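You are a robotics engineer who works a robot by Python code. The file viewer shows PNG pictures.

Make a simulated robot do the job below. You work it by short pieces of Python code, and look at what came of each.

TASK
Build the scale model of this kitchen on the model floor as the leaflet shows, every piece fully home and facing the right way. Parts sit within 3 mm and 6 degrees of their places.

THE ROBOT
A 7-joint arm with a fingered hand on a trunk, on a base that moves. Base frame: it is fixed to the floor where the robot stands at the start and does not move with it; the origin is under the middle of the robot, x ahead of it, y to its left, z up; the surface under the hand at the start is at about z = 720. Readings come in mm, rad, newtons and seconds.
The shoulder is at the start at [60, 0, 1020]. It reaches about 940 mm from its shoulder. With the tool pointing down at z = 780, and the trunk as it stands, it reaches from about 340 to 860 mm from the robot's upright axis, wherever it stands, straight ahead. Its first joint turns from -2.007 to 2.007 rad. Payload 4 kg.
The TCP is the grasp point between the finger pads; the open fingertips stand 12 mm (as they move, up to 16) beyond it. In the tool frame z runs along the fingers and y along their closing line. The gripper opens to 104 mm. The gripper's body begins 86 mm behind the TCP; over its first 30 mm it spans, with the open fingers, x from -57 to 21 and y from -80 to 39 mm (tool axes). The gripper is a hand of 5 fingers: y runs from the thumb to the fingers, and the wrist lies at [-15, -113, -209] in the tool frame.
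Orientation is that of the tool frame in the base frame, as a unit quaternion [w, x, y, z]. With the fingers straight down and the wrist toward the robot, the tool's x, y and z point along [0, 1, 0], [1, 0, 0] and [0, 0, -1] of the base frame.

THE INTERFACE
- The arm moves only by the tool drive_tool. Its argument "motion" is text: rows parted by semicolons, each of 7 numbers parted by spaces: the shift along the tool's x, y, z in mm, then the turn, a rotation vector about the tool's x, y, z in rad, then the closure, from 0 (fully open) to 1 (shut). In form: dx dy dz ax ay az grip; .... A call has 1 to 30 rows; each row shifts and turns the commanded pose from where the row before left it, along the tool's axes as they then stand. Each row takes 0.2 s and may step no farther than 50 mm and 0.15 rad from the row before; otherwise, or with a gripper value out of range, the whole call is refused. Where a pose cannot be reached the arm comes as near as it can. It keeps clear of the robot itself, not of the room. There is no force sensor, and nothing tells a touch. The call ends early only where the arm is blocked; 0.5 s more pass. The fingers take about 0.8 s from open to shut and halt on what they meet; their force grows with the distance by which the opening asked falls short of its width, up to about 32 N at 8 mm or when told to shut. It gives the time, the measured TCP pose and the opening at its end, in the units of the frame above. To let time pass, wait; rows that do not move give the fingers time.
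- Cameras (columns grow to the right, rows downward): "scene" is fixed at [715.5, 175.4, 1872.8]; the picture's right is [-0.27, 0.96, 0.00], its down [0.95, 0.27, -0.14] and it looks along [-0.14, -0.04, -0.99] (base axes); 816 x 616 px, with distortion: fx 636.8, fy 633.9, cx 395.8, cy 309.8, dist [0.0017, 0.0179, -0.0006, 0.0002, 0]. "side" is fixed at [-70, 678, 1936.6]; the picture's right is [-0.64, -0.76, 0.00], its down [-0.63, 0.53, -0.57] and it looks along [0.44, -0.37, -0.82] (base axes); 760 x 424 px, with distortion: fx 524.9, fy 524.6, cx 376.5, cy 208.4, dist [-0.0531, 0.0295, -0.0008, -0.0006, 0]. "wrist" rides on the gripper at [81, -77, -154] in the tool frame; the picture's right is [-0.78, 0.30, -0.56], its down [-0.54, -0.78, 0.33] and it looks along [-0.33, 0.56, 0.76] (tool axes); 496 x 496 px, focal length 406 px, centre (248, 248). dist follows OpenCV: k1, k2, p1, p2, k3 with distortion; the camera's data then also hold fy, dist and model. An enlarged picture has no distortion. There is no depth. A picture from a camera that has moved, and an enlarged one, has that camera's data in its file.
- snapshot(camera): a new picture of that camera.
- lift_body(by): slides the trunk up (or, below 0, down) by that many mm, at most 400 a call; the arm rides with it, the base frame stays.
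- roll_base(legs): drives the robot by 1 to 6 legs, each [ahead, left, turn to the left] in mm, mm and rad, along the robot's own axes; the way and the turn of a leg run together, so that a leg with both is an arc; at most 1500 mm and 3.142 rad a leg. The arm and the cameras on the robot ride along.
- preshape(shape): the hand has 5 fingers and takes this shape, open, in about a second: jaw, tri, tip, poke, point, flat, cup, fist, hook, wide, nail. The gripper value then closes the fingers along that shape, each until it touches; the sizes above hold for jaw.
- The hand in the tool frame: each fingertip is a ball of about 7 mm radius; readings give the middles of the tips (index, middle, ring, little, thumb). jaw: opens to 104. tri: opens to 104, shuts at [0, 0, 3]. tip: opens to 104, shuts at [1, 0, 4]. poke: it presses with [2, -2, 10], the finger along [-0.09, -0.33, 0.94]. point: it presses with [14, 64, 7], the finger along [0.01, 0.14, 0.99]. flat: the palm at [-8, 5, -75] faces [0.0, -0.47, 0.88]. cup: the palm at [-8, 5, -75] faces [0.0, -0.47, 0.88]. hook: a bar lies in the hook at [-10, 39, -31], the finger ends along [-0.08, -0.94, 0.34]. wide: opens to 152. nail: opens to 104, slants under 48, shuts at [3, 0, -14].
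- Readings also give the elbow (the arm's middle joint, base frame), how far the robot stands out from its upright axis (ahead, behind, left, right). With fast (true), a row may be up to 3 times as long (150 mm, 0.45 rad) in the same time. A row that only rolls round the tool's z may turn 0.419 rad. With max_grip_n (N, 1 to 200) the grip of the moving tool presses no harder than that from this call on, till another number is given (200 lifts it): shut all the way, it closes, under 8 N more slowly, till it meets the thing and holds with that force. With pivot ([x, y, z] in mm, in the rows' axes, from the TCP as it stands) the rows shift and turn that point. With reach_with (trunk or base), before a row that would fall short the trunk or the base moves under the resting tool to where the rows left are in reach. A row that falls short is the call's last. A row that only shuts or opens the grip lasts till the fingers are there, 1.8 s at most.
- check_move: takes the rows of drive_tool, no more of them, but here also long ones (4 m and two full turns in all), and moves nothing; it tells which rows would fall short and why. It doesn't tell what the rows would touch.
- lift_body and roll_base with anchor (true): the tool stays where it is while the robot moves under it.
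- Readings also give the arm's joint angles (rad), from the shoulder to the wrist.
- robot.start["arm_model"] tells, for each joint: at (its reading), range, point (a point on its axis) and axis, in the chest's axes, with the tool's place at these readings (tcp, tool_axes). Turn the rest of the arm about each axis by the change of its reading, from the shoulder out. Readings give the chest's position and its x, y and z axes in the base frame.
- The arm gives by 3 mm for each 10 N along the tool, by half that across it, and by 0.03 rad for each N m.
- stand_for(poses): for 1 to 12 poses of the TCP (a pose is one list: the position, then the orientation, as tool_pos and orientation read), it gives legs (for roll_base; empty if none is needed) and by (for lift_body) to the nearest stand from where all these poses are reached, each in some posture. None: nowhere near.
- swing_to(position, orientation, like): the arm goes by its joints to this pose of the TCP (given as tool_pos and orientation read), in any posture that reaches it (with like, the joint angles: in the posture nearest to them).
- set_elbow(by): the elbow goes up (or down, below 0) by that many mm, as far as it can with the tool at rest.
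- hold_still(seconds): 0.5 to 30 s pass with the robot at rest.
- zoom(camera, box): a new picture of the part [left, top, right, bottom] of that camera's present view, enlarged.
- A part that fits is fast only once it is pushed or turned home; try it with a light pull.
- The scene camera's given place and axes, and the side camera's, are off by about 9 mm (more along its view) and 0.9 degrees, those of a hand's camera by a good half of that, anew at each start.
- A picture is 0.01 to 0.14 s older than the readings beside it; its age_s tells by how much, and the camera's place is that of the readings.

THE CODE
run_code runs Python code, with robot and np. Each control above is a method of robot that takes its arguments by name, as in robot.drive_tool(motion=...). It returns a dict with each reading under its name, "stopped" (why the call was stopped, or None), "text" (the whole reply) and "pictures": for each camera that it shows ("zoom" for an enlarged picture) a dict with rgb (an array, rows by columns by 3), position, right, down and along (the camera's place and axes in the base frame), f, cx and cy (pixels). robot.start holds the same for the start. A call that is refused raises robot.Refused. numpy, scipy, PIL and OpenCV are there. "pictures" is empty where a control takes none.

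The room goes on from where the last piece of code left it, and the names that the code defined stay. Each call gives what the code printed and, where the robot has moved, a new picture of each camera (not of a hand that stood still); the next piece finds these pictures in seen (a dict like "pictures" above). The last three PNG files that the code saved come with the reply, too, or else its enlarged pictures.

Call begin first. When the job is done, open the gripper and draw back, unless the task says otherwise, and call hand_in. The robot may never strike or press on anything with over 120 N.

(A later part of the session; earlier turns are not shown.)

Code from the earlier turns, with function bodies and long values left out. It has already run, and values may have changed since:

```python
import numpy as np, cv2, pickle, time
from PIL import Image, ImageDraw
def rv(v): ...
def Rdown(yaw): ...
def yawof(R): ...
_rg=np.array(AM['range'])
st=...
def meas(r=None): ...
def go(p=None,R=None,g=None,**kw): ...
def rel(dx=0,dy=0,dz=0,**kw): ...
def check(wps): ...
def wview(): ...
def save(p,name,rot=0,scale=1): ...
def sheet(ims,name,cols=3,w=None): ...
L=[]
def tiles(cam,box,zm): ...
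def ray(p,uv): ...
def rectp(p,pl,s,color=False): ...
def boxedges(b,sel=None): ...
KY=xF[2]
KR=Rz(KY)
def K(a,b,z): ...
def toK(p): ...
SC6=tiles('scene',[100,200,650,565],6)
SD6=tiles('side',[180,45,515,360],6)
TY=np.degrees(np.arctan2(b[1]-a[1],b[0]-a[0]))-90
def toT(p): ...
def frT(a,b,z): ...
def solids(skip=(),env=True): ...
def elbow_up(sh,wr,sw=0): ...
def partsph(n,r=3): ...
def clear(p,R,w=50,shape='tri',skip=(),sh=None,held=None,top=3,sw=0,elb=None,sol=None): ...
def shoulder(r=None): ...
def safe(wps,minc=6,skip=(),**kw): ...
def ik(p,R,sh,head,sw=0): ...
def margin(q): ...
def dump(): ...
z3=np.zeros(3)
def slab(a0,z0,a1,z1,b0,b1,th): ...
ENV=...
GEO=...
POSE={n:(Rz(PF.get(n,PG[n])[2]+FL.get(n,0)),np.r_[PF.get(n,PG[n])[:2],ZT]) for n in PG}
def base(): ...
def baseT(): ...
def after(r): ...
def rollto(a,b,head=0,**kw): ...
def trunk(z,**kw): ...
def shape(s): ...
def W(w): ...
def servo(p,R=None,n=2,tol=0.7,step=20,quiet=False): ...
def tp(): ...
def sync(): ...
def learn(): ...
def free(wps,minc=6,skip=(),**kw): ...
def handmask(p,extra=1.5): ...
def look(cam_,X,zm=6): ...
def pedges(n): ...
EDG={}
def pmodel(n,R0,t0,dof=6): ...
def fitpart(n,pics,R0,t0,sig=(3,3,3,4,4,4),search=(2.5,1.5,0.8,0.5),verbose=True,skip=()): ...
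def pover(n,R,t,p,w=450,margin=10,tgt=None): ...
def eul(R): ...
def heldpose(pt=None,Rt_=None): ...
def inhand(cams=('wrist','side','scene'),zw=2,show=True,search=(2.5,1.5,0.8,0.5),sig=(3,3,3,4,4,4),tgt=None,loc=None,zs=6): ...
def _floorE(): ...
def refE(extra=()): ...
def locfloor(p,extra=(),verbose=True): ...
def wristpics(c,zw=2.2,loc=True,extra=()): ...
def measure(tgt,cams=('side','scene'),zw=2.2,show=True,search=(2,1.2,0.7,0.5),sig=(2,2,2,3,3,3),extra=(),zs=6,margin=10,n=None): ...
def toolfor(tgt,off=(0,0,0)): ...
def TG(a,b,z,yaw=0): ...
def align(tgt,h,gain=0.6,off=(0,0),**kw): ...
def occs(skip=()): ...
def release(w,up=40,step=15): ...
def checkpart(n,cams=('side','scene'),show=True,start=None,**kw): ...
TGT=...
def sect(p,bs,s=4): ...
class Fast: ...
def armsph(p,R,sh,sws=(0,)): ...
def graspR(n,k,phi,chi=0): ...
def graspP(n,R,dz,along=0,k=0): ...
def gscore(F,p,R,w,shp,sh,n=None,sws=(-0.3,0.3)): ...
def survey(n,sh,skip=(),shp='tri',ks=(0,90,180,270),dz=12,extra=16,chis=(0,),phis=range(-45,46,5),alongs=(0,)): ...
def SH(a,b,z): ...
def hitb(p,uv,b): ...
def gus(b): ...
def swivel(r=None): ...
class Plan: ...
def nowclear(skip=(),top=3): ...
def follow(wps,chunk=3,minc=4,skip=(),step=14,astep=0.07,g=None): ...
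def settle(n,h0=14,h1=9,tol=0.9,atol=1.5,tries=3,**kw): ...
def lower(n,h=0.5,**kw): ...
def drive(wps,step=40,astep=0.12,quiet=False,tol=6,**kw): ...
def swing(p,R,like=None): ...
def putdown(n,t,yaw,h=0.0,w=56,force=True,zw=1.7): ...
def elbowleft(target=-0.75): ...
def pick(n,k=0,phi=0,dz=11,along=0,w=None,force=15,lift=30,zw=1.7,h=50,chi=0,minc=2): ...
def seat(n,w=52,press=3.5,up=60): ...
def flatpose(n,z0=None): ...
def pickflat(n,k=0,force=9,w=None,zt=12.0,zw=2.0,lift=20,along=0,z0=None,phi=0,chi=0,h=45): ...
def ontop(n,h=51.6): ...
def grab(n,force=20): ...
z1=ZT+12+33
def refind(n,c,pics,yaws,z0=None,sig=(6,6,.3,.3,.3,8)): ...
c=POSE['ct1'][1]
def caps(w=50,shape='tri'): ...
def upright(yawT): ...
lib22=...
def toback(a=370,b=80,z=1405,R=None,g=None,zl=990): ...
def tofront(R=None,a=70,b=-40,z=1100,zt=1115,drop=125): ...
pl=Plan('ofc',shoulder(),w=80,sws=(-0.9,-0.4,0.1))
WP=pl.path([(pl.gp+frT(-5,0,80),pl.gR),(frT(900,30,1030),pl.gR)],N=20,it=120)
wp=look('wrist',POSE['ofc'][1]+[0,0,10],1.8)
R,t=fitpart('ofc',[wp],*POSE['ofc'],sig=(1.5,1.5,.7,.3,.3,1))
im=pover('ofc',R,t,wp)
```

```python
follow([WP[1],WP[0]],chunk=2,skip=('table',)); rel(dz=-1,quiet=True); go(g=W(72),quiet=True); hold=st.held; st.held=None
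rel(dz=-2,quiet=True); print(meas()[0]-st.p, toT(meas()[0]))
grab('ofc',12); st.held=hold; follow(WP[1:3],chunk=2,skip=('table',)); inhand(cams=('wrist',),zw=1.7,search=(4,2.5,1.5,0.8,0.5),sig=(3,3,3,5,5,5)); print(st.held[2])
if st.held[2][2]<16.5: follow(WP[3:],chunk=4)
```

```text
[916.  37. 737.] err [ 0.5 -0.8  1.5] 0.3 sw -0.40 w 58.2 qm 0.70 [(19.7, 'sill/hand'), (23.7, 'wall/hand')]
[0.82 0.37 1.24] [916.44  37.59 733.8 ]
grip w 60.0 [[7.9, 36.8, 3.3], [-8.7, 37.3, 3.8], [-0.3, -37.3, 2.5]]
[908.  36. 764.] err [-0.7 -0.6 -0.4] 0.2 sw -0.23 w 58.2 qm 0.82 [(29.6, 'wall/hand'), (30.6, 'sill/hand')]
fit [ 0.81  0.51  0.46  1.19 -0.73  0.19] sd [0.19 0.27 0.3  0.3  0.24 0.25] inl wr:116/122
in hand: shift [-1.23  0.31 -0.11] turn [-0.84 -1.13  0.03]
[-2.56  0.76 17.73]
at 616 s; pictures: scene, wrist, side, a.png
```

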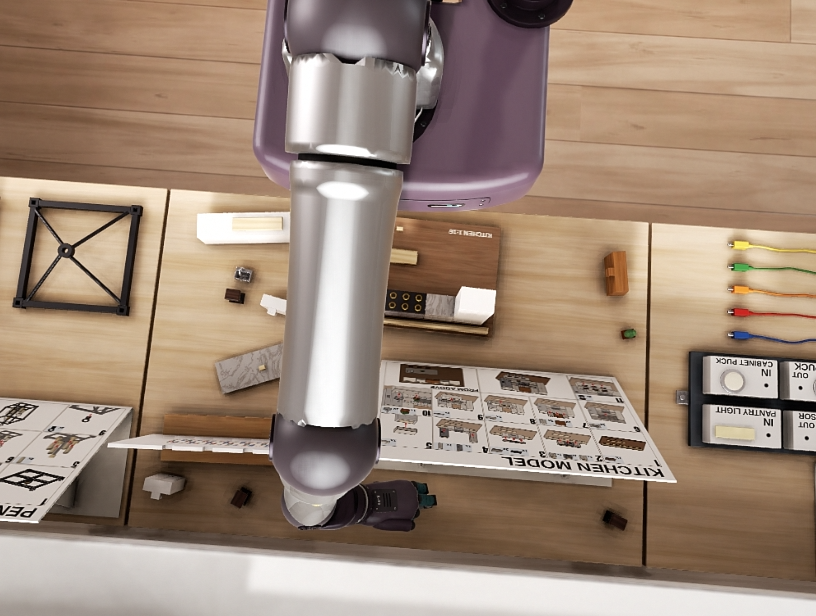

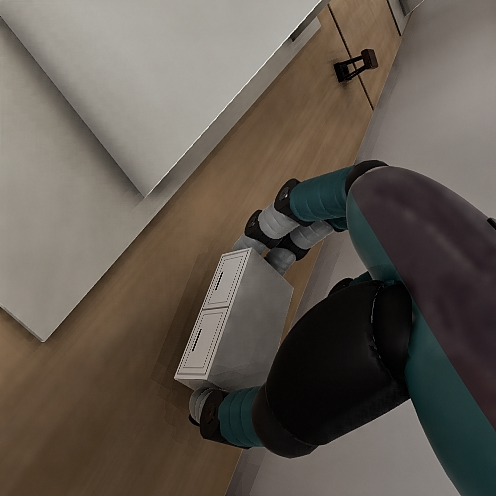

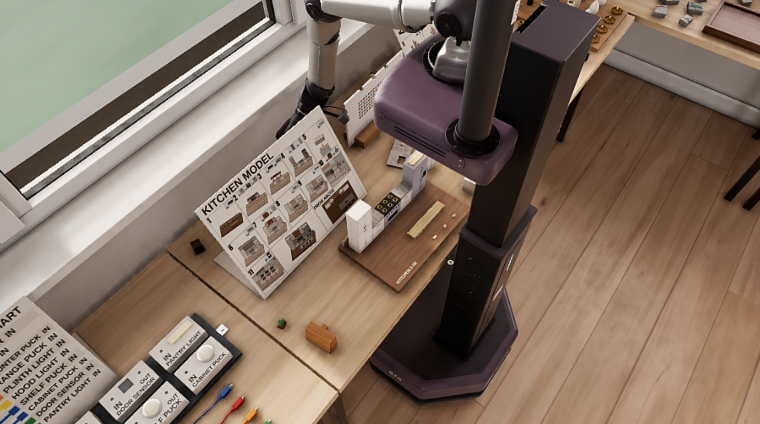

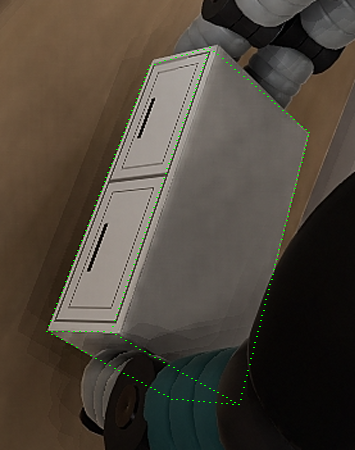

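```python
E=np.array(boxedges(GEO['ofc'][0])); EDG['ofc']=np.array([e for e in E if not(e[0][0]<0 and e[1][0]<0 and e[0][2]>1 and e[1][2]>1)])
n,Rh,th=st.held; st.held=(n,rv([0,np.radians(3),0])@Rh,th+[2,0,-2])
inhand(cams=('wrist',),zw=2.2,search=(2,1.2,0.7,0.5),sig=(2,2,2,3,3,3)); n,Rh,th=st.held; print(th)
print('tips in part frame',(np.array(st.r['fingertips'])[[0,1,4]]-th)@Rh)
```

```text
fit [ 0.44 -0.91  0.89 -1.13  1.07 -0.39] sd [0.24 0.33 0.39 0.37 0.54 0.17] inl wr:87/88
in hand: shift [-0.08 -1.09 -0.92] turn [0.72 1.42 0.22]
[-0.64 -0.34 14.8 ]
tips in part frame [[-11.04  37.     7.9 ]
 [  5.29  36.58  14.08]
 [ -3.51 -37.96  10.44]]
at 616 s; pictures: a.png
```

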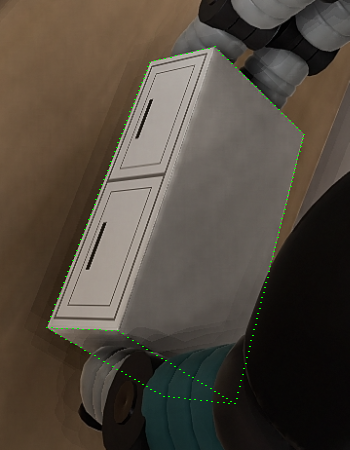

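```python
follow(WP[3:],chunk=5)
tofront(R=upright(-10),z=1130)
TGT['ofc']=ontop('fridge',134.3); tgt=TGT['ofc']; p,R=toolfor(tgt,(0,0,14))
free([(p+[0,0,50],R,1),(p,R,1)],minc=2,step=25)
settle('ofc',h1=7,zw=2.0)
```

```text
[900.  37. 837.] err [-0.6  0.1 -1.3] 0.1 sw -0.19 w 58.2 qm 1.05 [(27.6, 'leaflet/hand'), (36.1, 'sill/hand')]
[899.  35. 912.] err [-0.   0.4 -0.4] 0.3 sw -0.22 w 58.1 qm 1.13 [(25.2, 'sill/hand'), (25.4, 'leaflet/hand')]
[903.  32. 986.] err [0.2 0.4 0.2] 0.2 sw -0.24 w 57.7 qm 1.08 [(37.3, 'sill/held'), (52.1, 'leaflet/hand')]
[ 899.   30. 1030.] err [-0.9  0.   0.2] 0.2 sw -0.25 w 57.7 qm 1.00 [(65.6, 'leaflet/hand'), (73.7, 'sill/held')]
clear [(71.1, 'leaflet/hand'), (75.8, 'leaflet/held'), (80.0, 'sill/held'), (102.2, 'room/held')]
base (array([ 73.78, -41.74]), np.float64(0.31446975778285946)) tcpT [ 557.14   19.41 1115.1 ] yawT 79.1
chest [83.0, -20.4, 1281.1] tcp [537.9 137.8 992. ]
chest [82.5, -20.0, 1128.0] tcp [538.  138.  991.5]
[-0.2   0.38 -0.39  2.05 -1.94 -0.85  0.63] -0.14425195117333844
clear [(10.5, 'fridge/held'), (86.7, 'ct2/held'), (93.3, 'cabA/held'), (100.8, 'pantry/hand')]
 t=637 pos [565.7  27.4 898. ] err [-0.91 -0.32 -2.47] aerr [ 0.06 -0.03 -0.25] yaw 99.2 w 58.1 q [ 0.11  0.73 -0.4   1.89 -1.93 -1.07  0.21] 
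locfloor [-0.45  0.44  1.82 -0.73  0.97 -0.39] inl 0.58 of 922 sd [0.14 0.09 0.18]
fit [ 0.28 -0.18  0.2  -0.35  1.12 -0.34] sd [0.06 0.05 0.09 0.15 0.36 0.12] inl wr:84/91 si:38/46 sc:34/48
ofc off (a,b,z) [ 0.33 -1.96 11.53] deg [ 0.05  1.11 -0.52] tool-cmd [ 0.76 -1.66 -1.44]
w 58.1 [[7.9, 36.2, 4.6], [-9.0, 35.7, 3.7], [0.2, -39.1, 2.8]]
locfloor [ 0.06  0.07  0.18 -1.73 -0.77 -0.37] inl 0.60 of 912 sd [0.13 0.09 0.17]
fit [ 0.05 -0.06  0.01 -0.14 -0.46 -0.18] sd [0.06 0.05 0.09 0.15 0.34 0.11] inl wr:86/91 si:37/48 sc:31/44
ofc off (a,b,z) [0.61 0.29 7.5 ] deg [-0.15 -0.26 -0.17] tool-cmd [0.54 0.38 0.51]
at 638 s; pictures: scene, wrist, side, a.png
```

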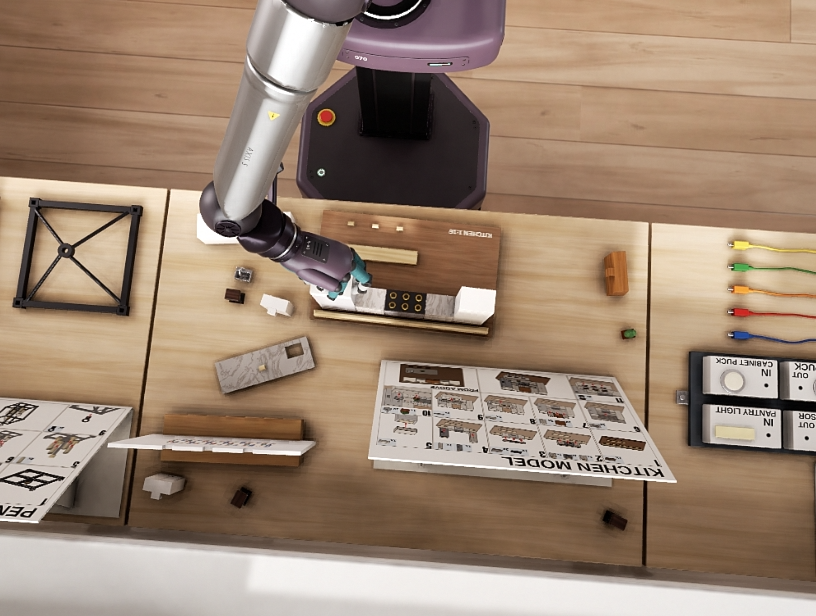

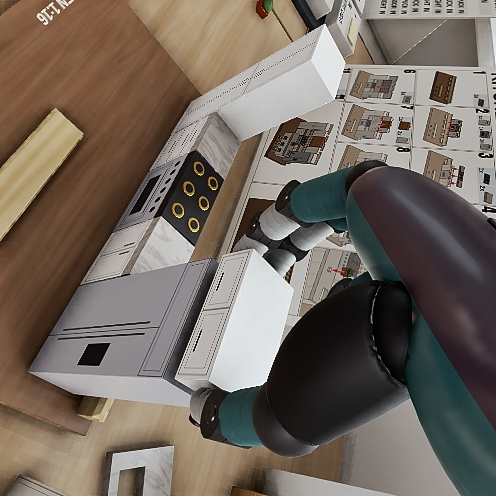

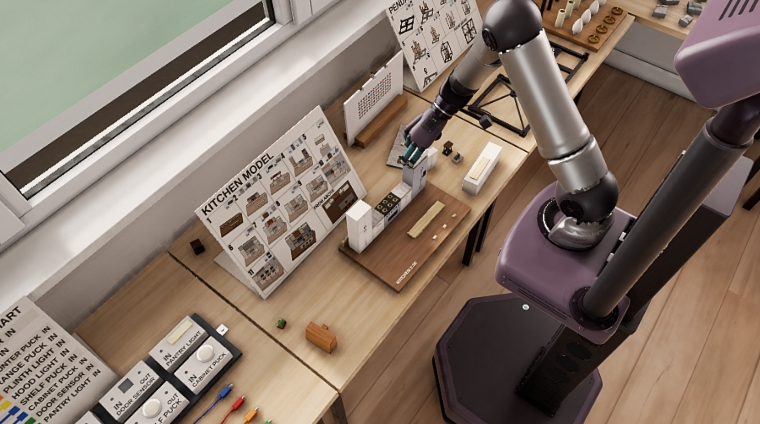

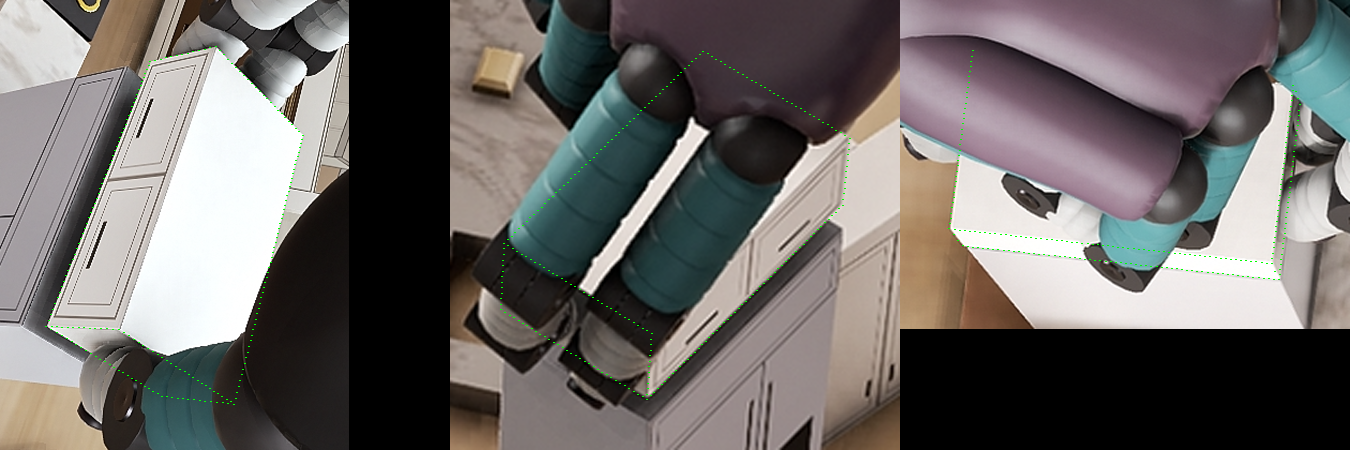

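```python
lower('ofc',h=0,zw=2.0)
```

```text
locfloor [-0.17  0.17  0.14 -0.72  1.92 -2.89] inl 0.58 of 882 sd [0.14 0.11 0.2 ]
fit [-0.15  0.05  0.11 -0.25 -0.38 -0.15] sd [0.07 0.06 0.09 0.17 0.37 0.13] inl wr:77/92 si:41/45 sc:43/44
ofc off (a,b,z) [0.28 0.19 0.5 ] deg [-0.45 -0.51  0.13] tool-cmd [0.31 0.18 0.37]
at 639 s; pictures: scene, wrist, side, a.png
```

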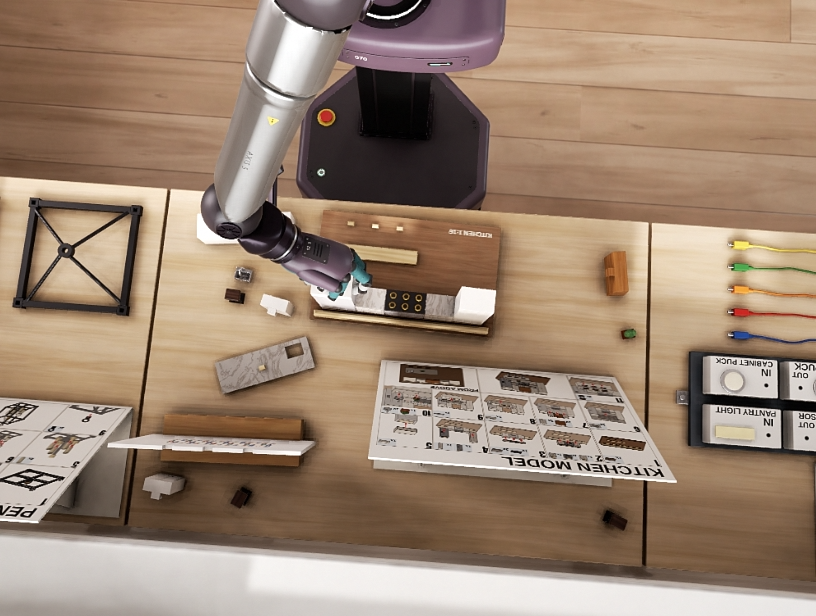

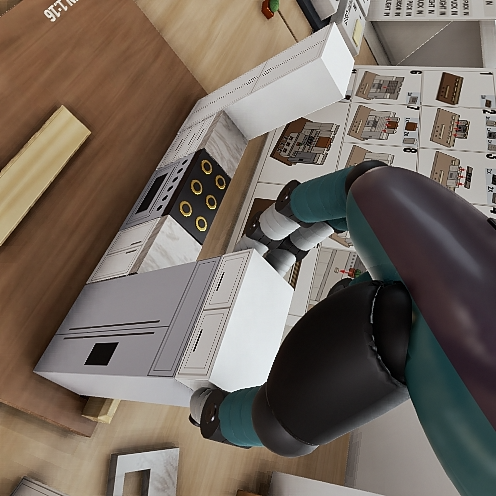

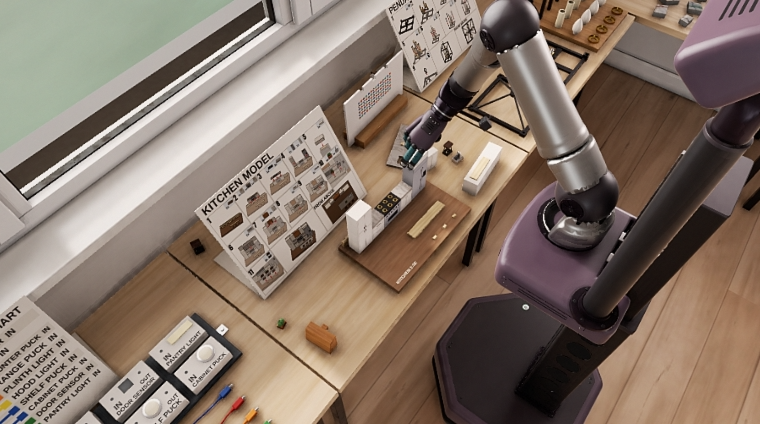

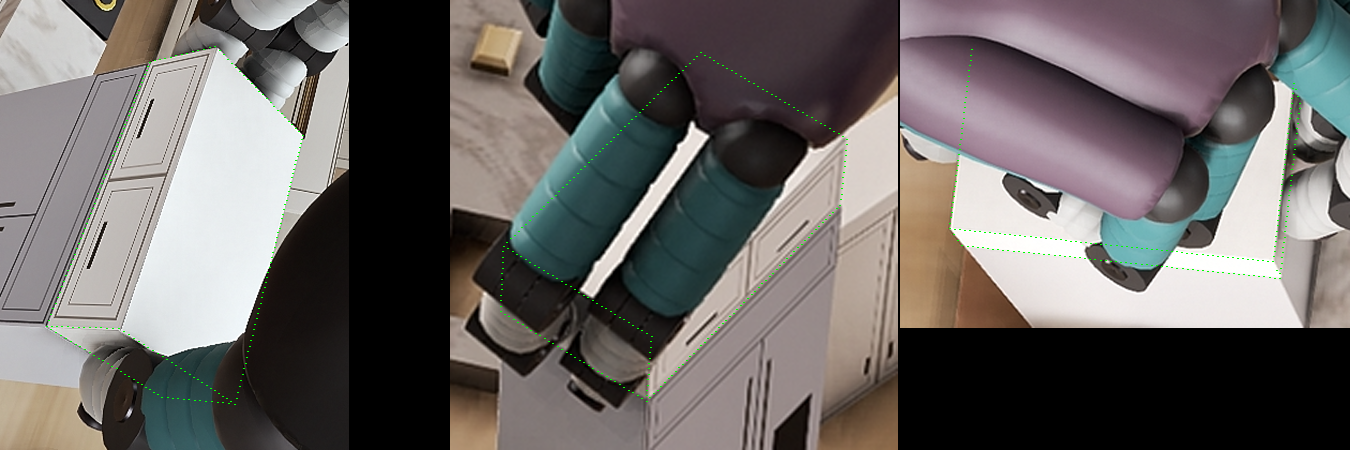

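```python
seat('ofc',w=78,press=2.5)
print(toK(st.p), yawof(st.R))
free([(st.p+np.array([0,0,40.]),st.R,st.g)],minc=2,quiet=True)
free([(K(-120,-230,260),Rdown(TY+80),st.g)],minc=10)
checkpart('ofc',sig=(1.5,1.5,1.5,2,2,2))
```

```text
clear [(5.9, 'ofc/hand'), (12.8, 'fridge/hand'), (79.8, 'ct2/hand')]
[  -5.32 -116.73  206.94] 100.02828049358901
clear [(48.4, 'ofc/hand'), (65.7, 'fridge/hand'), (139.2, 'ct2/hand'), (170.5, 'pantry/hand')]
clear [(80.8, 'ofc/hand'), (97.7, 'fridge/hand'), (173.0, 'ct2/hand'), (209.2, 'island/hand')]
 t=645 pos [ 475.  -101.2 1000. ] err [1.32 2.53 1.91] aerr [0.11 0.23 0.06] yaw 92.4 w 79.9 q [ 0.22  0.53 -0.65  1.86 -2.35 -1.43  0.51] 
fit [ 0.05  0.33  0.76  0.25 -0.69  0.34] sd [0.04 0.04 0.09 0.16 0.26 0.1 ] inl si:163/191 sc:175/192
ofc off [0.23 0.34 0.76] deg [ 0.12 -0.72  0.34]
ofc T [564.31 -94.26 873.15] yaw 10.8 tilt 0.7
at 645 s; pictures: scene, wrist, side, a.png
```

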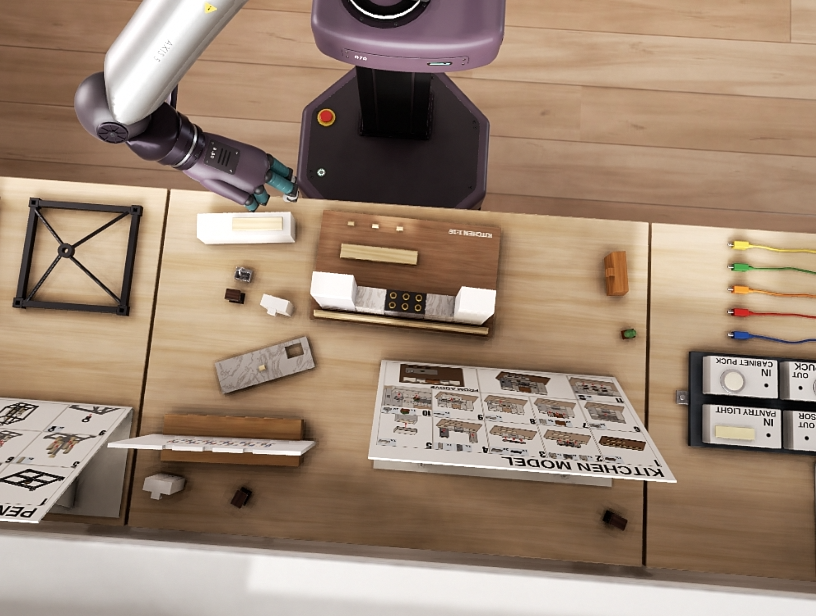

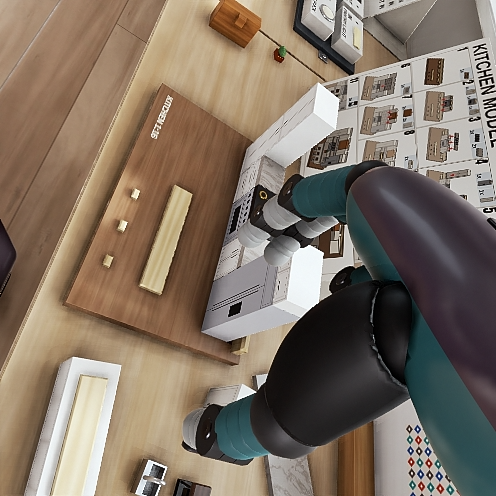

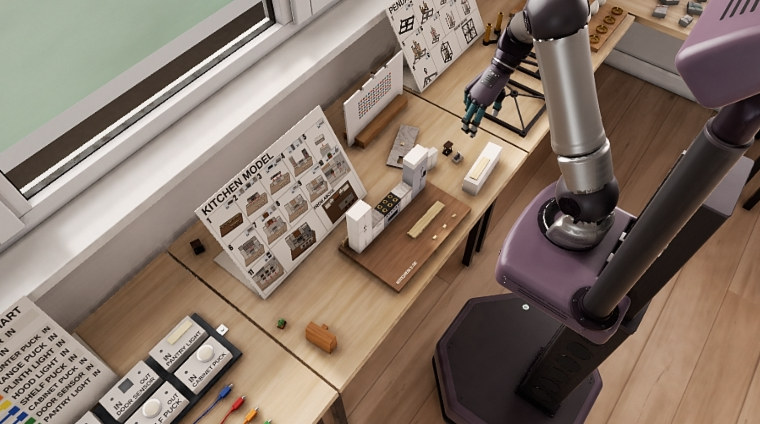

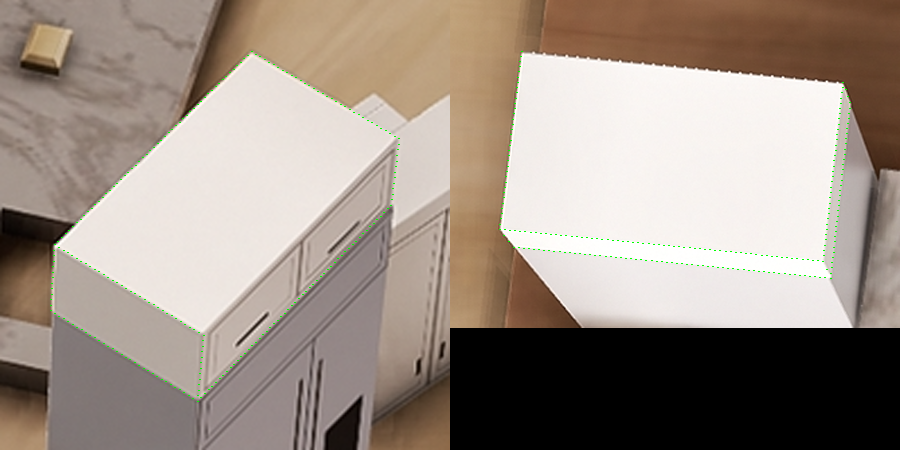

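```python
POSE['ofc']=TGT['ofc']; dump()
p=tiles('scene',[295,260,510,350],6); save(p,'a.png')
q=tiles('scene',[100,400,325,480],6); save(q,'b.png')
r_=tiles('side',[325,45,425,160],6); save(r_,'c.png')
print(GEO['wall'],POSE['wall'],ENV.keys(),ENV.get('rack'),ENV.get('floor'),ENV.get('rail'))
print(type(L), L.keys() if isinstance(L,dict) else len(L))
```

```text
[[-2.95, 2.95, -145.0, 145.0, 0, 177.6]] (array([[ 0.97, -0.24,  0.02],
       [ 0.24,  0.97,  0.01],
       [-0.02,  0.  ,  1.  ]]), array([863.78, -79.6 , 726.1 ])) dict_keys(['table', 'room', 'sill', 'frame', 'leaflet', 'strut', 'leaf2', 'rack', 'floor', 'leaf3']) [(array([[ 0.97, -0.24,  0.  ],
       [ 0.24,  0.97,  0.  ],
       [ 0.  ,  0.  ,  1.  ]]), array([863.64, -79.64, 720.1 ]), [-38, 38, -117, 117, 0, 30])] [(array([[ 0.98, -0.18,  0.  ],
       [ 0.18,  0.98,  0.  ],
       [ 0.  ,  0.  ,  1.  ]]), array([550.25, 144.14, 738.09]), [-164.6, 39.7, -170, 160, -18, 0]), (array([[ 0.98, -0.18,  0.  ],
       [ 0.18,  0.98,  0.  ],
       [ 0.  ,  0.  ,  1.  ]]), array([550.25, 144.14, 738.09]), [24, 34, -162, 153, 0, 24])] None
<class 'list'> 3
at 645 s; pictures: a.png, b.png, c.png
```

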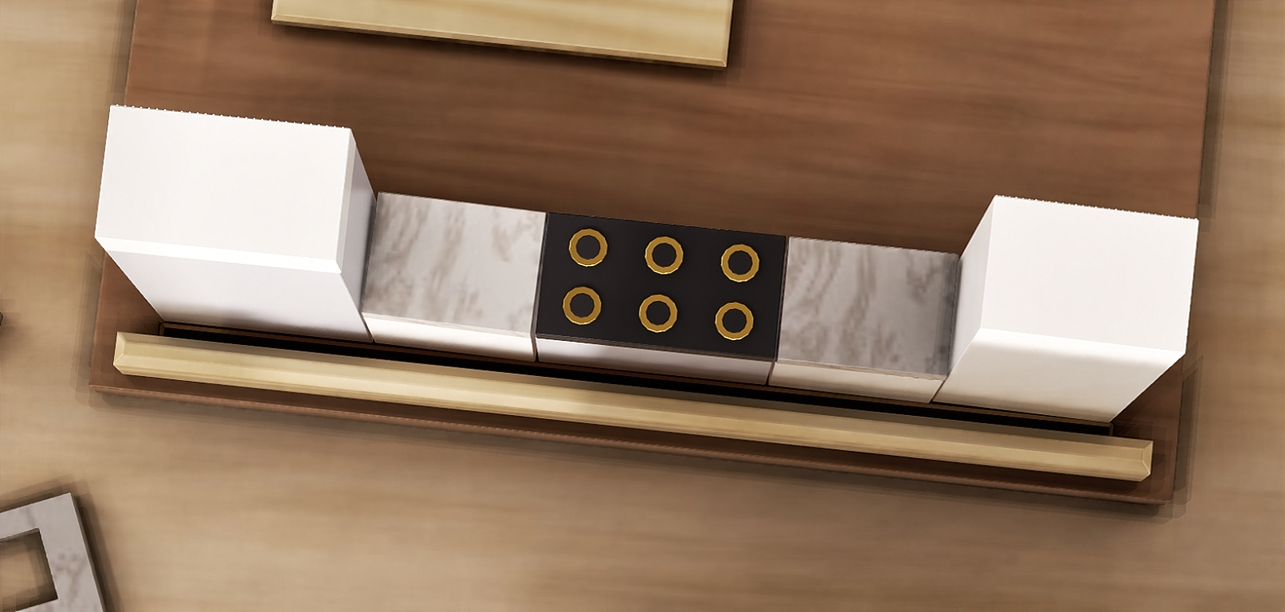

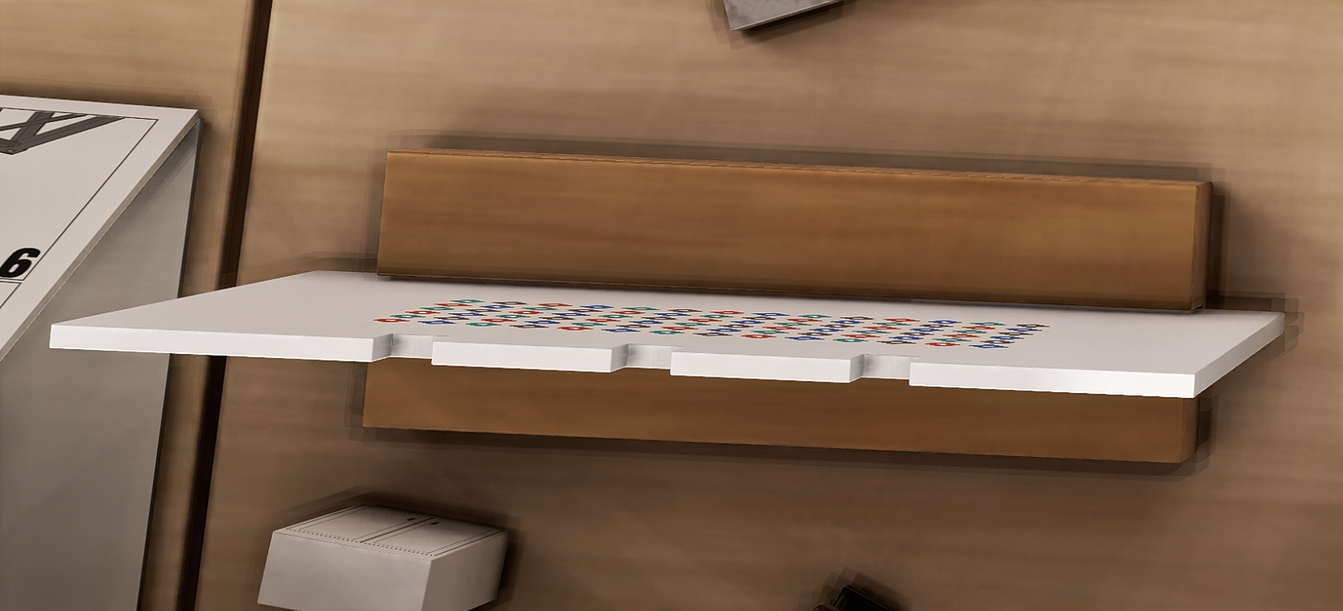

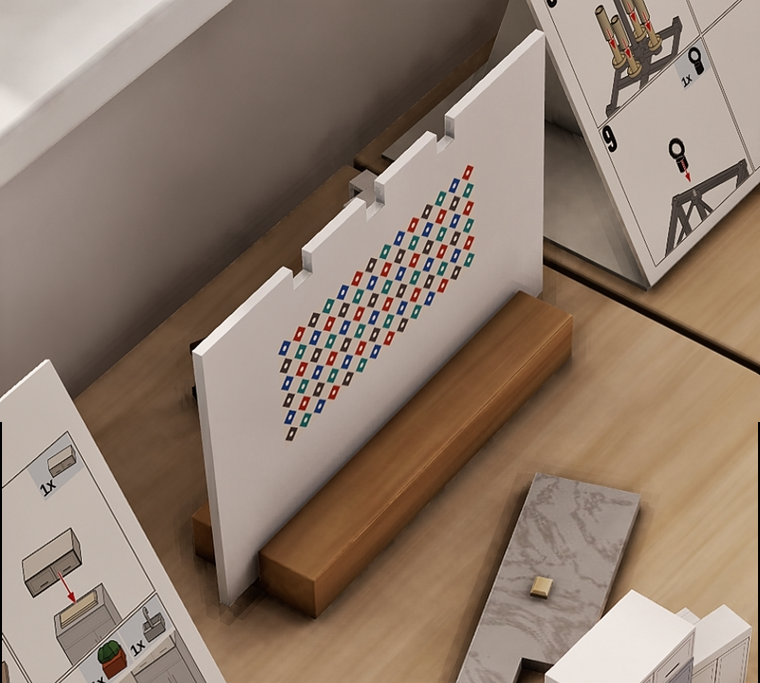

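```python
import inspect
Rw,tw=POSE['wall']
def hitpl(p,uv,o,n):
    c,d=ray(p,uv); return c+d*((o-c)@n)/(d@n)
# top face corners in scene picture q
for uv in [(51,324),(50,347),(376,337),(372,360),(433,342),(431,365),(614,348),(611,372),(671,352),(671,375),(852,358),(850,382),(911,362),(910,386),(1197,374),(1194,397)]:
    X=hitpl(q,uv,tw+Rw@[0,0,177.6],Rw[:,2]); print(uv,((X-tw)@Rw).round(1))
def grid(g,s,x0,y0,dx,dy,step=10):
    g=g.copy(); H,W_=g.shape[:2]
    for i in range(0,int(W_/s)+1):
        v=x0+dx*i
        if round(v)%step==0: cv2.line(g,(int(i*s),0),(int(i*s),8),(0,255,0),1); cv2.putText(g,'%d'%round(v),(int(i*s)-10,20),0,0.35,(0,255,0),1)
    for j in range(0,int(H/s)+1):
        v=y0+dy*j
        if round(v)%step==0: cv2.line(g,(0,int(j*s)),(8,int(j*s)),(0,255,0),1); cv2.putText(g,'%d'%round(v),(10,int(j*s)+4),0,0.35,(0,255,0),1)
    return g
g,_=rectp(r_,(tw+Rw@[-2.95,155,190],-Rw[:,1],-Rw[:,2],310,200),4,True); save(grid(g,4,155,190,-1,-1),'a.png')
g,_=rectp(p,(K(45,175,0),-KR[:,1],-KR[:,0],350,40),4,True)
g2,_=rectp(p,(K(45,175,24),-KR[:,1],-KR[:,0],350,40),4,True)
sheet([grid(g,4,175,45,-1,-1),grid(g2,4,175,45,-1,-1)],'b.png',cols=1)
SL=p
g,_=rectp(SC6,(K(45,175,0),-KR[:,1],-KR[:,0],350,40),4,True)
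g2,_=rectp(SD6,(K(45,175,0),-KR[:,1],-KR[:,0],350,40),4,True)
sheet([grid(g,4,175,45,-1,-1),grid(g2,4,175,45,-1,-1)],'c.png',cols=1)
```

```text
(51, 324) [  -3.1 -145.   177.6]
(50, 347) [   2.6 -144.7  177.6]
(376, 337) [ -3.4 -62.4 177.6]
(372, 360) [  2.4 -63.  177.6]
(433, 342) [ -2.7 -47.9 177.6]
(431, 365) [  3.  -47.9 177.6]
(614, 348) [ -3.2  -2.  177.6]
(611, 372) [  2.8  -2.3 177.6]
(671, 352) [ -2.8  12.5 177.6]
(671, 375) [  2.9  12.9 177.6]
(852, 358) [ -3.3  58.3 177.6]
(850, 382) [  2.7  58.2 177.6]
(911, 362) [ -2.9  73.3 177.6]
(910, 386) [  3.   73.4 177.6]
(1197, 374) [ -3.  145.6 177.6]
(1194, 397) [  2.7 145.2 177.6]
at 645 s; pictures: a.png, b.png, c.png
```

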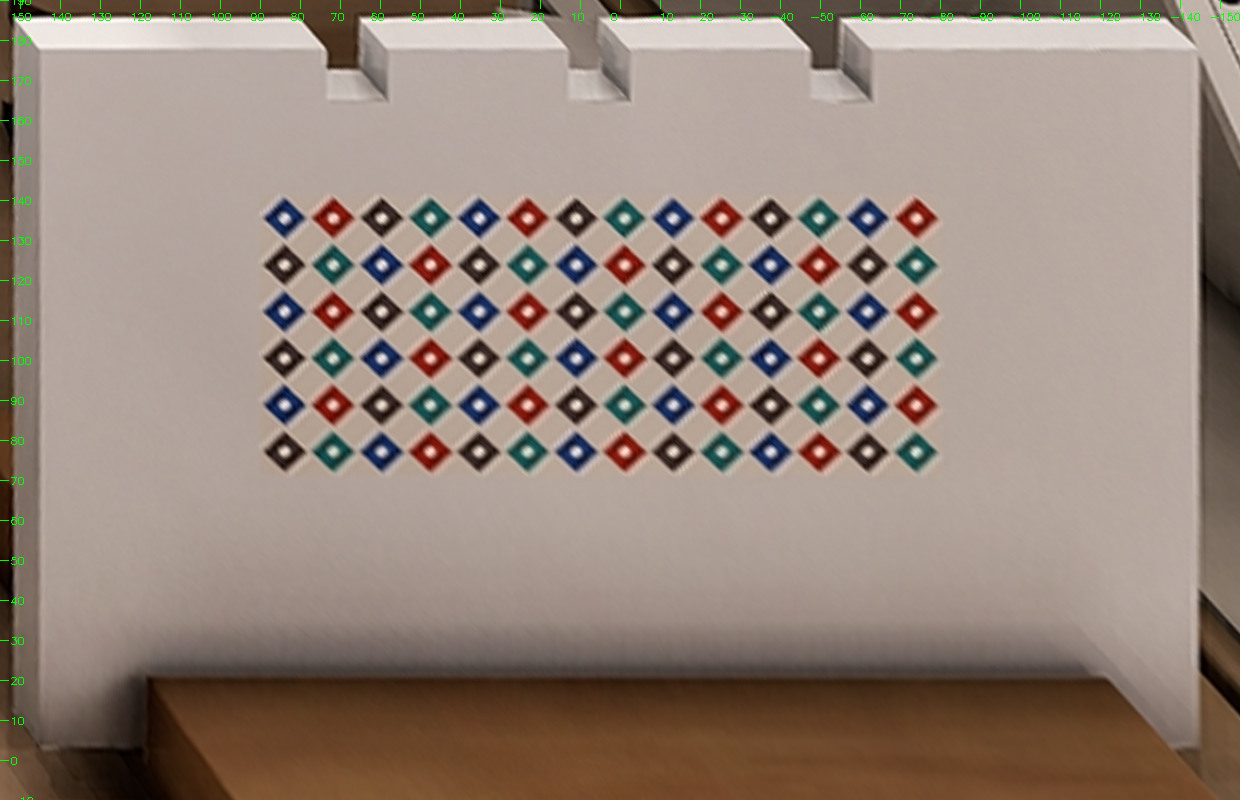

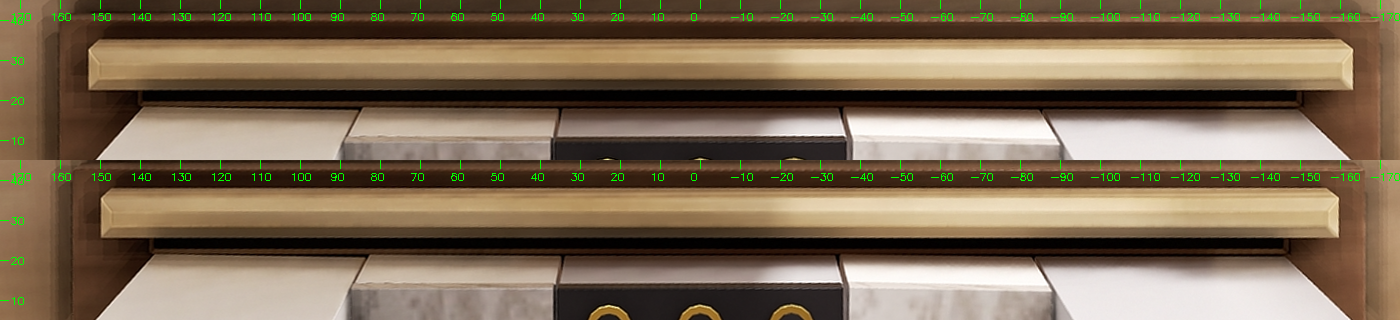

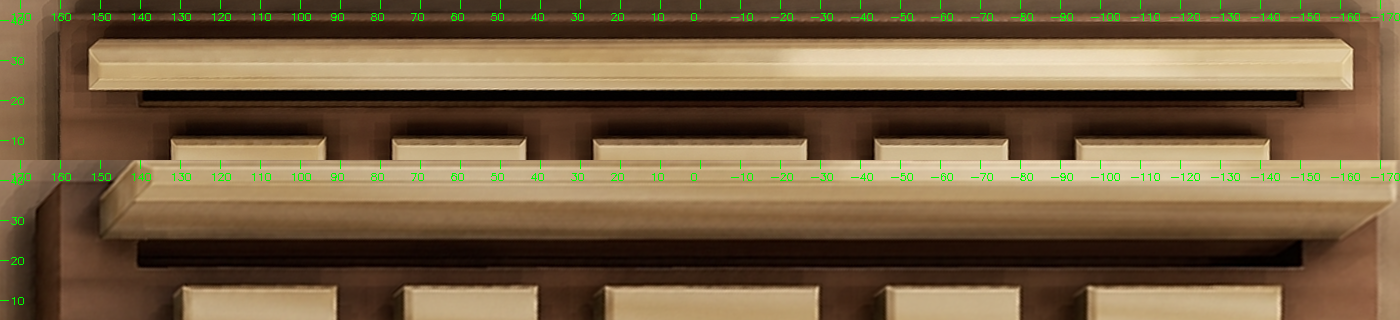

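```python
NOT=[(-62.7,-47.9),(-2.2,12.7),(58.2,73.3)]
def wallE():
    E=[]; h=2.95; H=177.6; ys=[-145]+[v for n_ in NOT for v in n_]+[145]
    for x in(-h,h):
        E+=[((x,-145,4),(x,-145,H)),((x,145,4),(x,145,H))]
        for i in range(4): E.append(((x,ys[2*i],H),(x,ys[2*i+1],H)))
        for a,b in NOT: E+=[((x,a,H),(x,a,165)),((x,b,H),(x,b,165)),((x,a,165),(x,b,165))]
    for y in ys: E.append(((-h,y,H),(h,y,H)))
    return np.array(E,float)
EDG['wall']=wallE()
GEO['wall']=[[-2.95,2.95,-145,145,0,177.6]]
TGT['wall']=TG(21.6,-5.0,-14)
R=graspR('wall',0,0); pg=graspP('wall',R,22,0,0); print(toT(pg),yawof(R),shoulder(),toT(shoulder()))
Rk=Rdown(KY); pk=K(21.6,-5,-14+177.6-22+3.5)
check([(pg+[0,0,60],R,0.6),(pg,R,0.6),(pg+[0,0,60],R,0.6),(pg+[0,0,190],R,0.6),(pk+[0,0,190],Rk,0.6),(pk,Rk,0.6)])
for P_,R_ in [(pg,R),(pg+[0,0,190],R),(pk+[0,0,190],Rk),(pk+[0,0,90],Rk),(pk,Rk)]:
    print([ (qq.round(2),round(margin(qq),2)) for qq in ik(P_,R_,shoulder(),base()[1],0)])
print(_rg)
```

```text
[ 830.58 -262.36  885.15] 14.08673876309006 [ 140.3    -9.11 1127.63] [ 135.11  -38.91 1127.63]
every row is in reach
fingertips at the last pose, as now bent (base frame): [[616.0, 160.0, 879.0], [619.0, 143.0, 879.0], [569.0, 117.0, 938.0], [570.0, 105.0, 945.0], [525.0, 135.0, 880.0]]
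[(array([ 0.4 ,  1.18, -0.  ,  0.89,  0.51,  0.53, -0.8 ]), 0.86), (array([ 0.4 ,  1.18, -0.  ,  0.89, -2.63, -0.53,  2.34]), 0.23)]
[(array([ 0.4 ,  0.95, -0.  ,  0.76,  0.33,  0.86, -0.57]), 0.73), (array([ 0.4 ,  0.95, -0.  ,  0.76, -2.81, -0.86,  2.57]), 0.05)]
[(array([-0.12,  0.15,  0.  ,  2.  , -0.28,  0.37,  0.4 ]), 0.46), (array([-0.12,  0.15,  0.  ,  2.  ,  2.86, -0.37, -2.75]), 0.0)]
[(array([-0.13,  0.36,  0.  ,  2.1 , -1.19,  0.11,  1.33]), 0.55), (array([-0.13,  0.36,  0.  ,  2.1 ,  1.95, -0.11, -1.82]), 0.55)]
[(array([-0.13,  0.62,  0.  ,  2.11,  0.42, -0.25, -0.28]), 0.54), (array([-0.13,  0.62,  0.  ,  2.11, -2.72,  0.25,  2.86]), 0.14)]
[[-1.95  1.95]
 [-0.31  2.71]
 [-2.57  2.57]
 [ 0.03  2.65]
 [-2.86  2.86]
 [-2.01  2.01]
 [-3.    3.  ]]
at 645 s; pictures: scene, wrist, side
```

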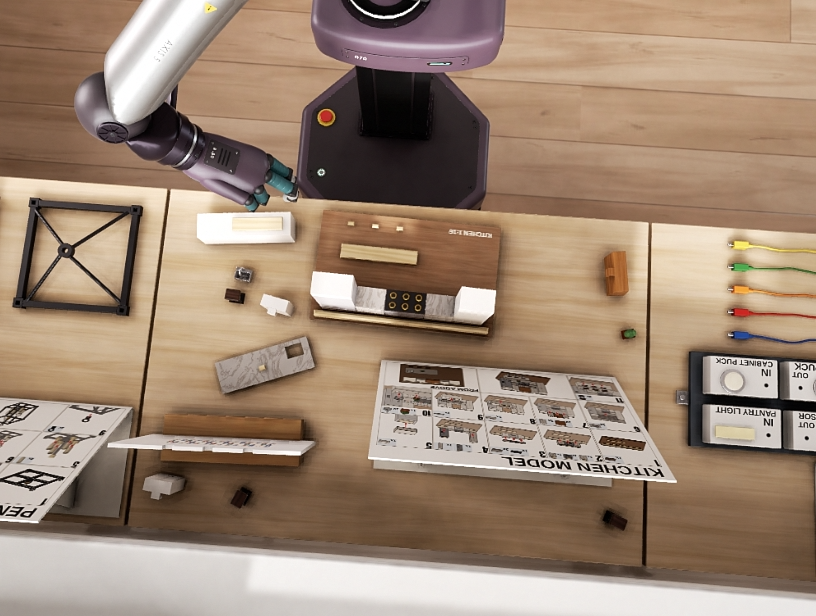

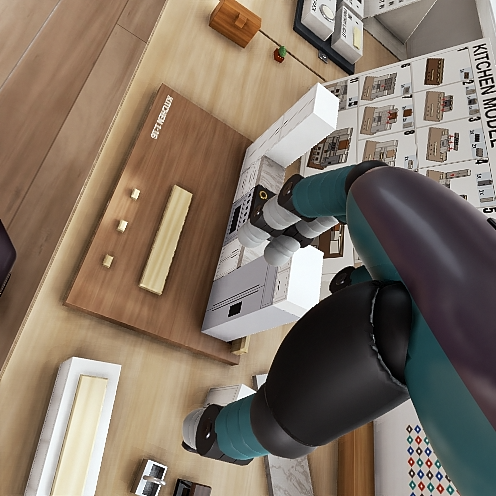

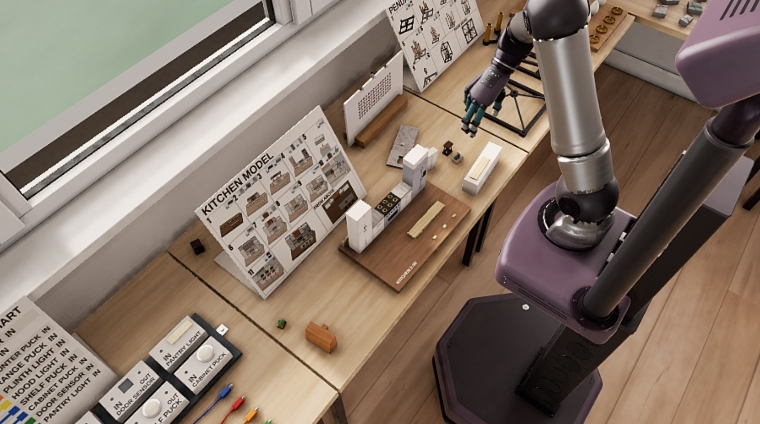

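```python
free([(frT(680,-260,1020),Rdown(60),W(40))],minc=20)
sol=ik(frT(720,-262,1020),R,shoulder(),base()[1],0); print(sol)
like=[s for s in sol if s[5]>0][0]
swing(frT(720,-262,1020),R,like=like)
trunk(1020,anchor=True)
print(swivel(),np.array(st.r['joint angles']))
wp=wview(); save(wp,'a.png')
```

```text
clear [(122.9, 'ofc/hand'), (139.5, 'fridge/hand'), (159.2, 'wall/hand'), (210.2, 'up1/hand')]
 t=647 pos [ 718.2 -107.  1020.6] err [-1.67  1.57  0.6 ] aerr [-0.3   0.2  -0.02] yaw 60.0 w 40.6 q [ 0.24  0.88 -0.63  1.19 -1.98 -1.36  1.26] 
[array([ 0.48,  0.69, -0.  ,  1.38,  0.58,  0.56, -0.92]), array([ 0.48,  0.69, -0.  ,  1.38, -2.56, -0.56,  2.22])]
swing t=651 pos [ 759.6 -101.4 1020.1] err [0.23 0.57 0.1 ] aerr [0.05 0.25 0.13] yaw 14.2 w 40.5 q [ 0.49  0.69  0.02  1.38  0.55  0.56 -0.9 ] 
chest [83.5, -20.7, 1021.4] tcp [ 759.8 -102.2 1019.7]
-0.03434139167353658 [ 0.44  0.57 -0.06  1.24  0.47  0.8  -0.75]
at 653 s; pictures: scene, wrist, side, a.png
```

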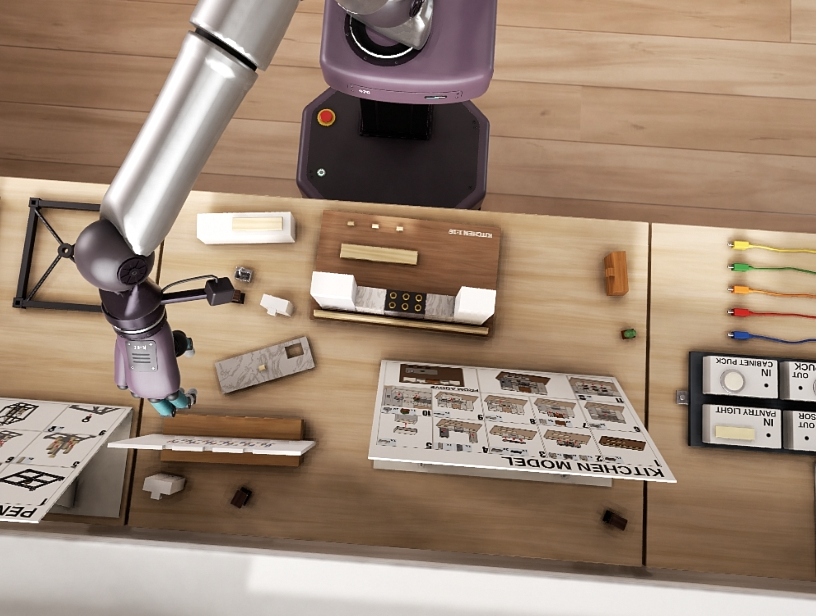

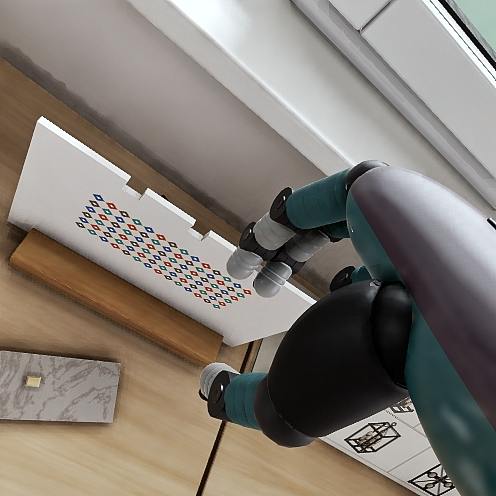

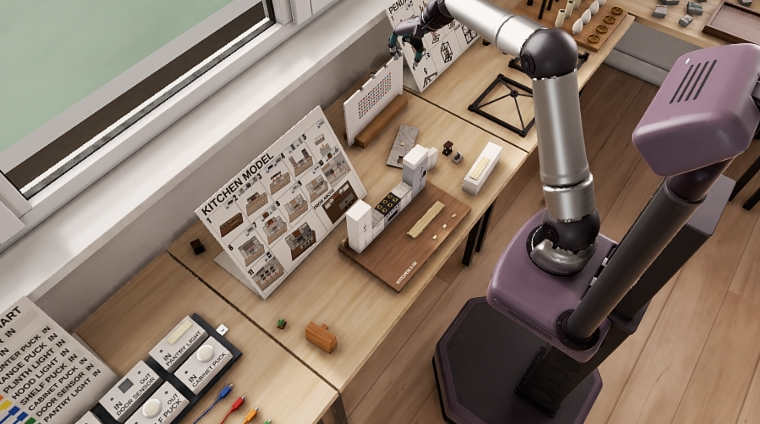

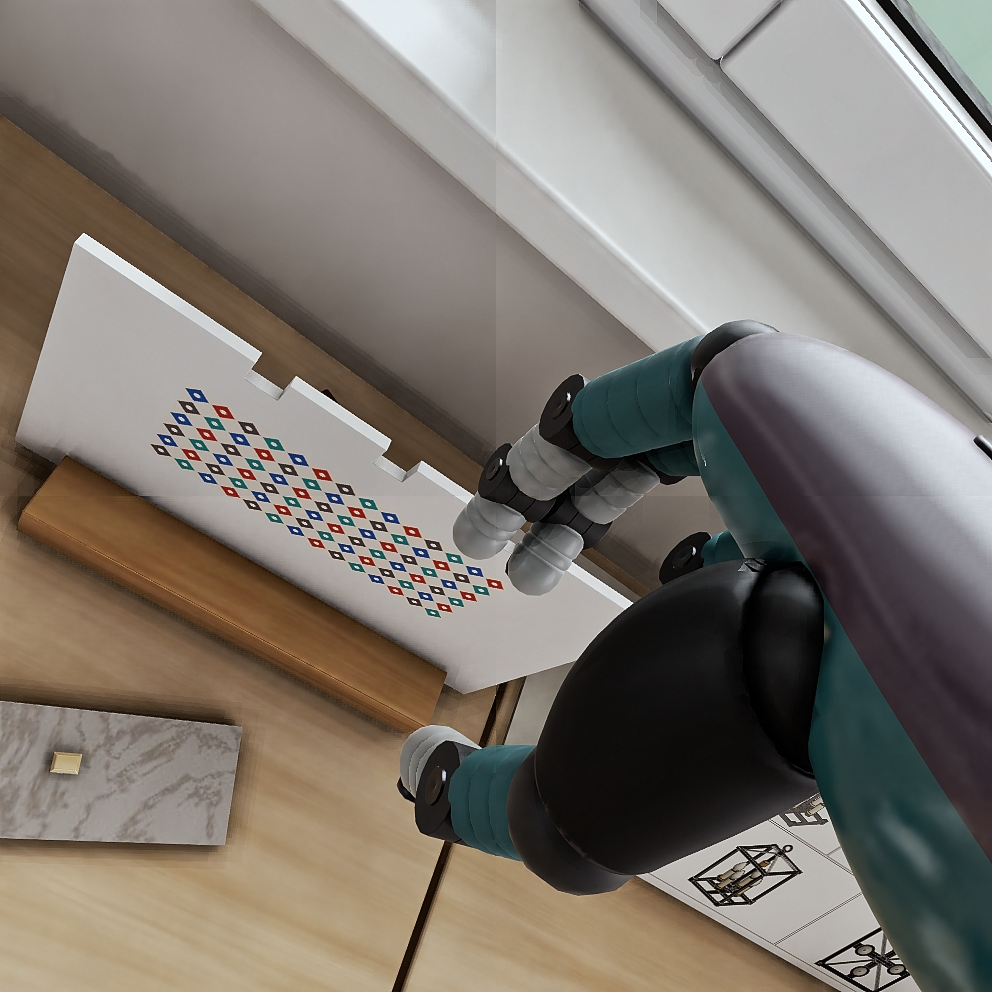

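```python
wp=handmask(wp); wp['r']=st.r
R1,t1=fitpart('wall',[wp,q,r_],*POSE['wall'],sig=(2,2,2,1,1,1)); print(toT(t1),eul(R1)); POSE['wall']=(R1,t1)
o1=pover('wall',R1,t1,wp,w=700)
Rl=Rdown(20)@rv([np.radians(-25),0,0]); print(Rl[:,2])
P_=frT(765,-150,800)
free([(P_+[0,0,160],R,st.g),(P_,Rl,st.g)],minc=15)
c=t1+R1@[0,143,5]
z1=look('wrist',c,5); z2=look('side',c,6); z3=look('side',t1+R1@[0,-143,5],6)
sheet([z1,z2,z3],'b.png'); save(o1,'a.png')
```

```text
fit [-0.08  0.14  0.09  0.06  0.06 -0.  ] sd [0.07 0.06 0.07 0.03 0.04 0.01] inl wr:8/334 sc:393/507 si:476/500
[ 826.66 -262.22  726.19] [-0.11  1.44 14.08]
[ 0.4   0.14 -0.91]
clear [(10.0, 'ofc/hand'), (12.9, 'wall/hand'), (25.2, 'fridge/hand'), (88.2, 'rack/hand')]
Traceback (most recent call last):
  File "code113", line 6, in <module>
    free([(P_+[0,0,160],R,st.g),(P_,Rl,st.g)],minc=15)
    ~~~~^^^^^^^^^^^^^^^^^^^^^^^^^^^^^^^^^^^^^^^^^^^^^^
Stop: too near: [(10.0, 'ofc/hand'), (12.9, 'wall/hand'), (25.2, 'fridge/hand'), (88.2, 'rack/hand')]
at 653 s; pictures: none, as the robot has not moved
```

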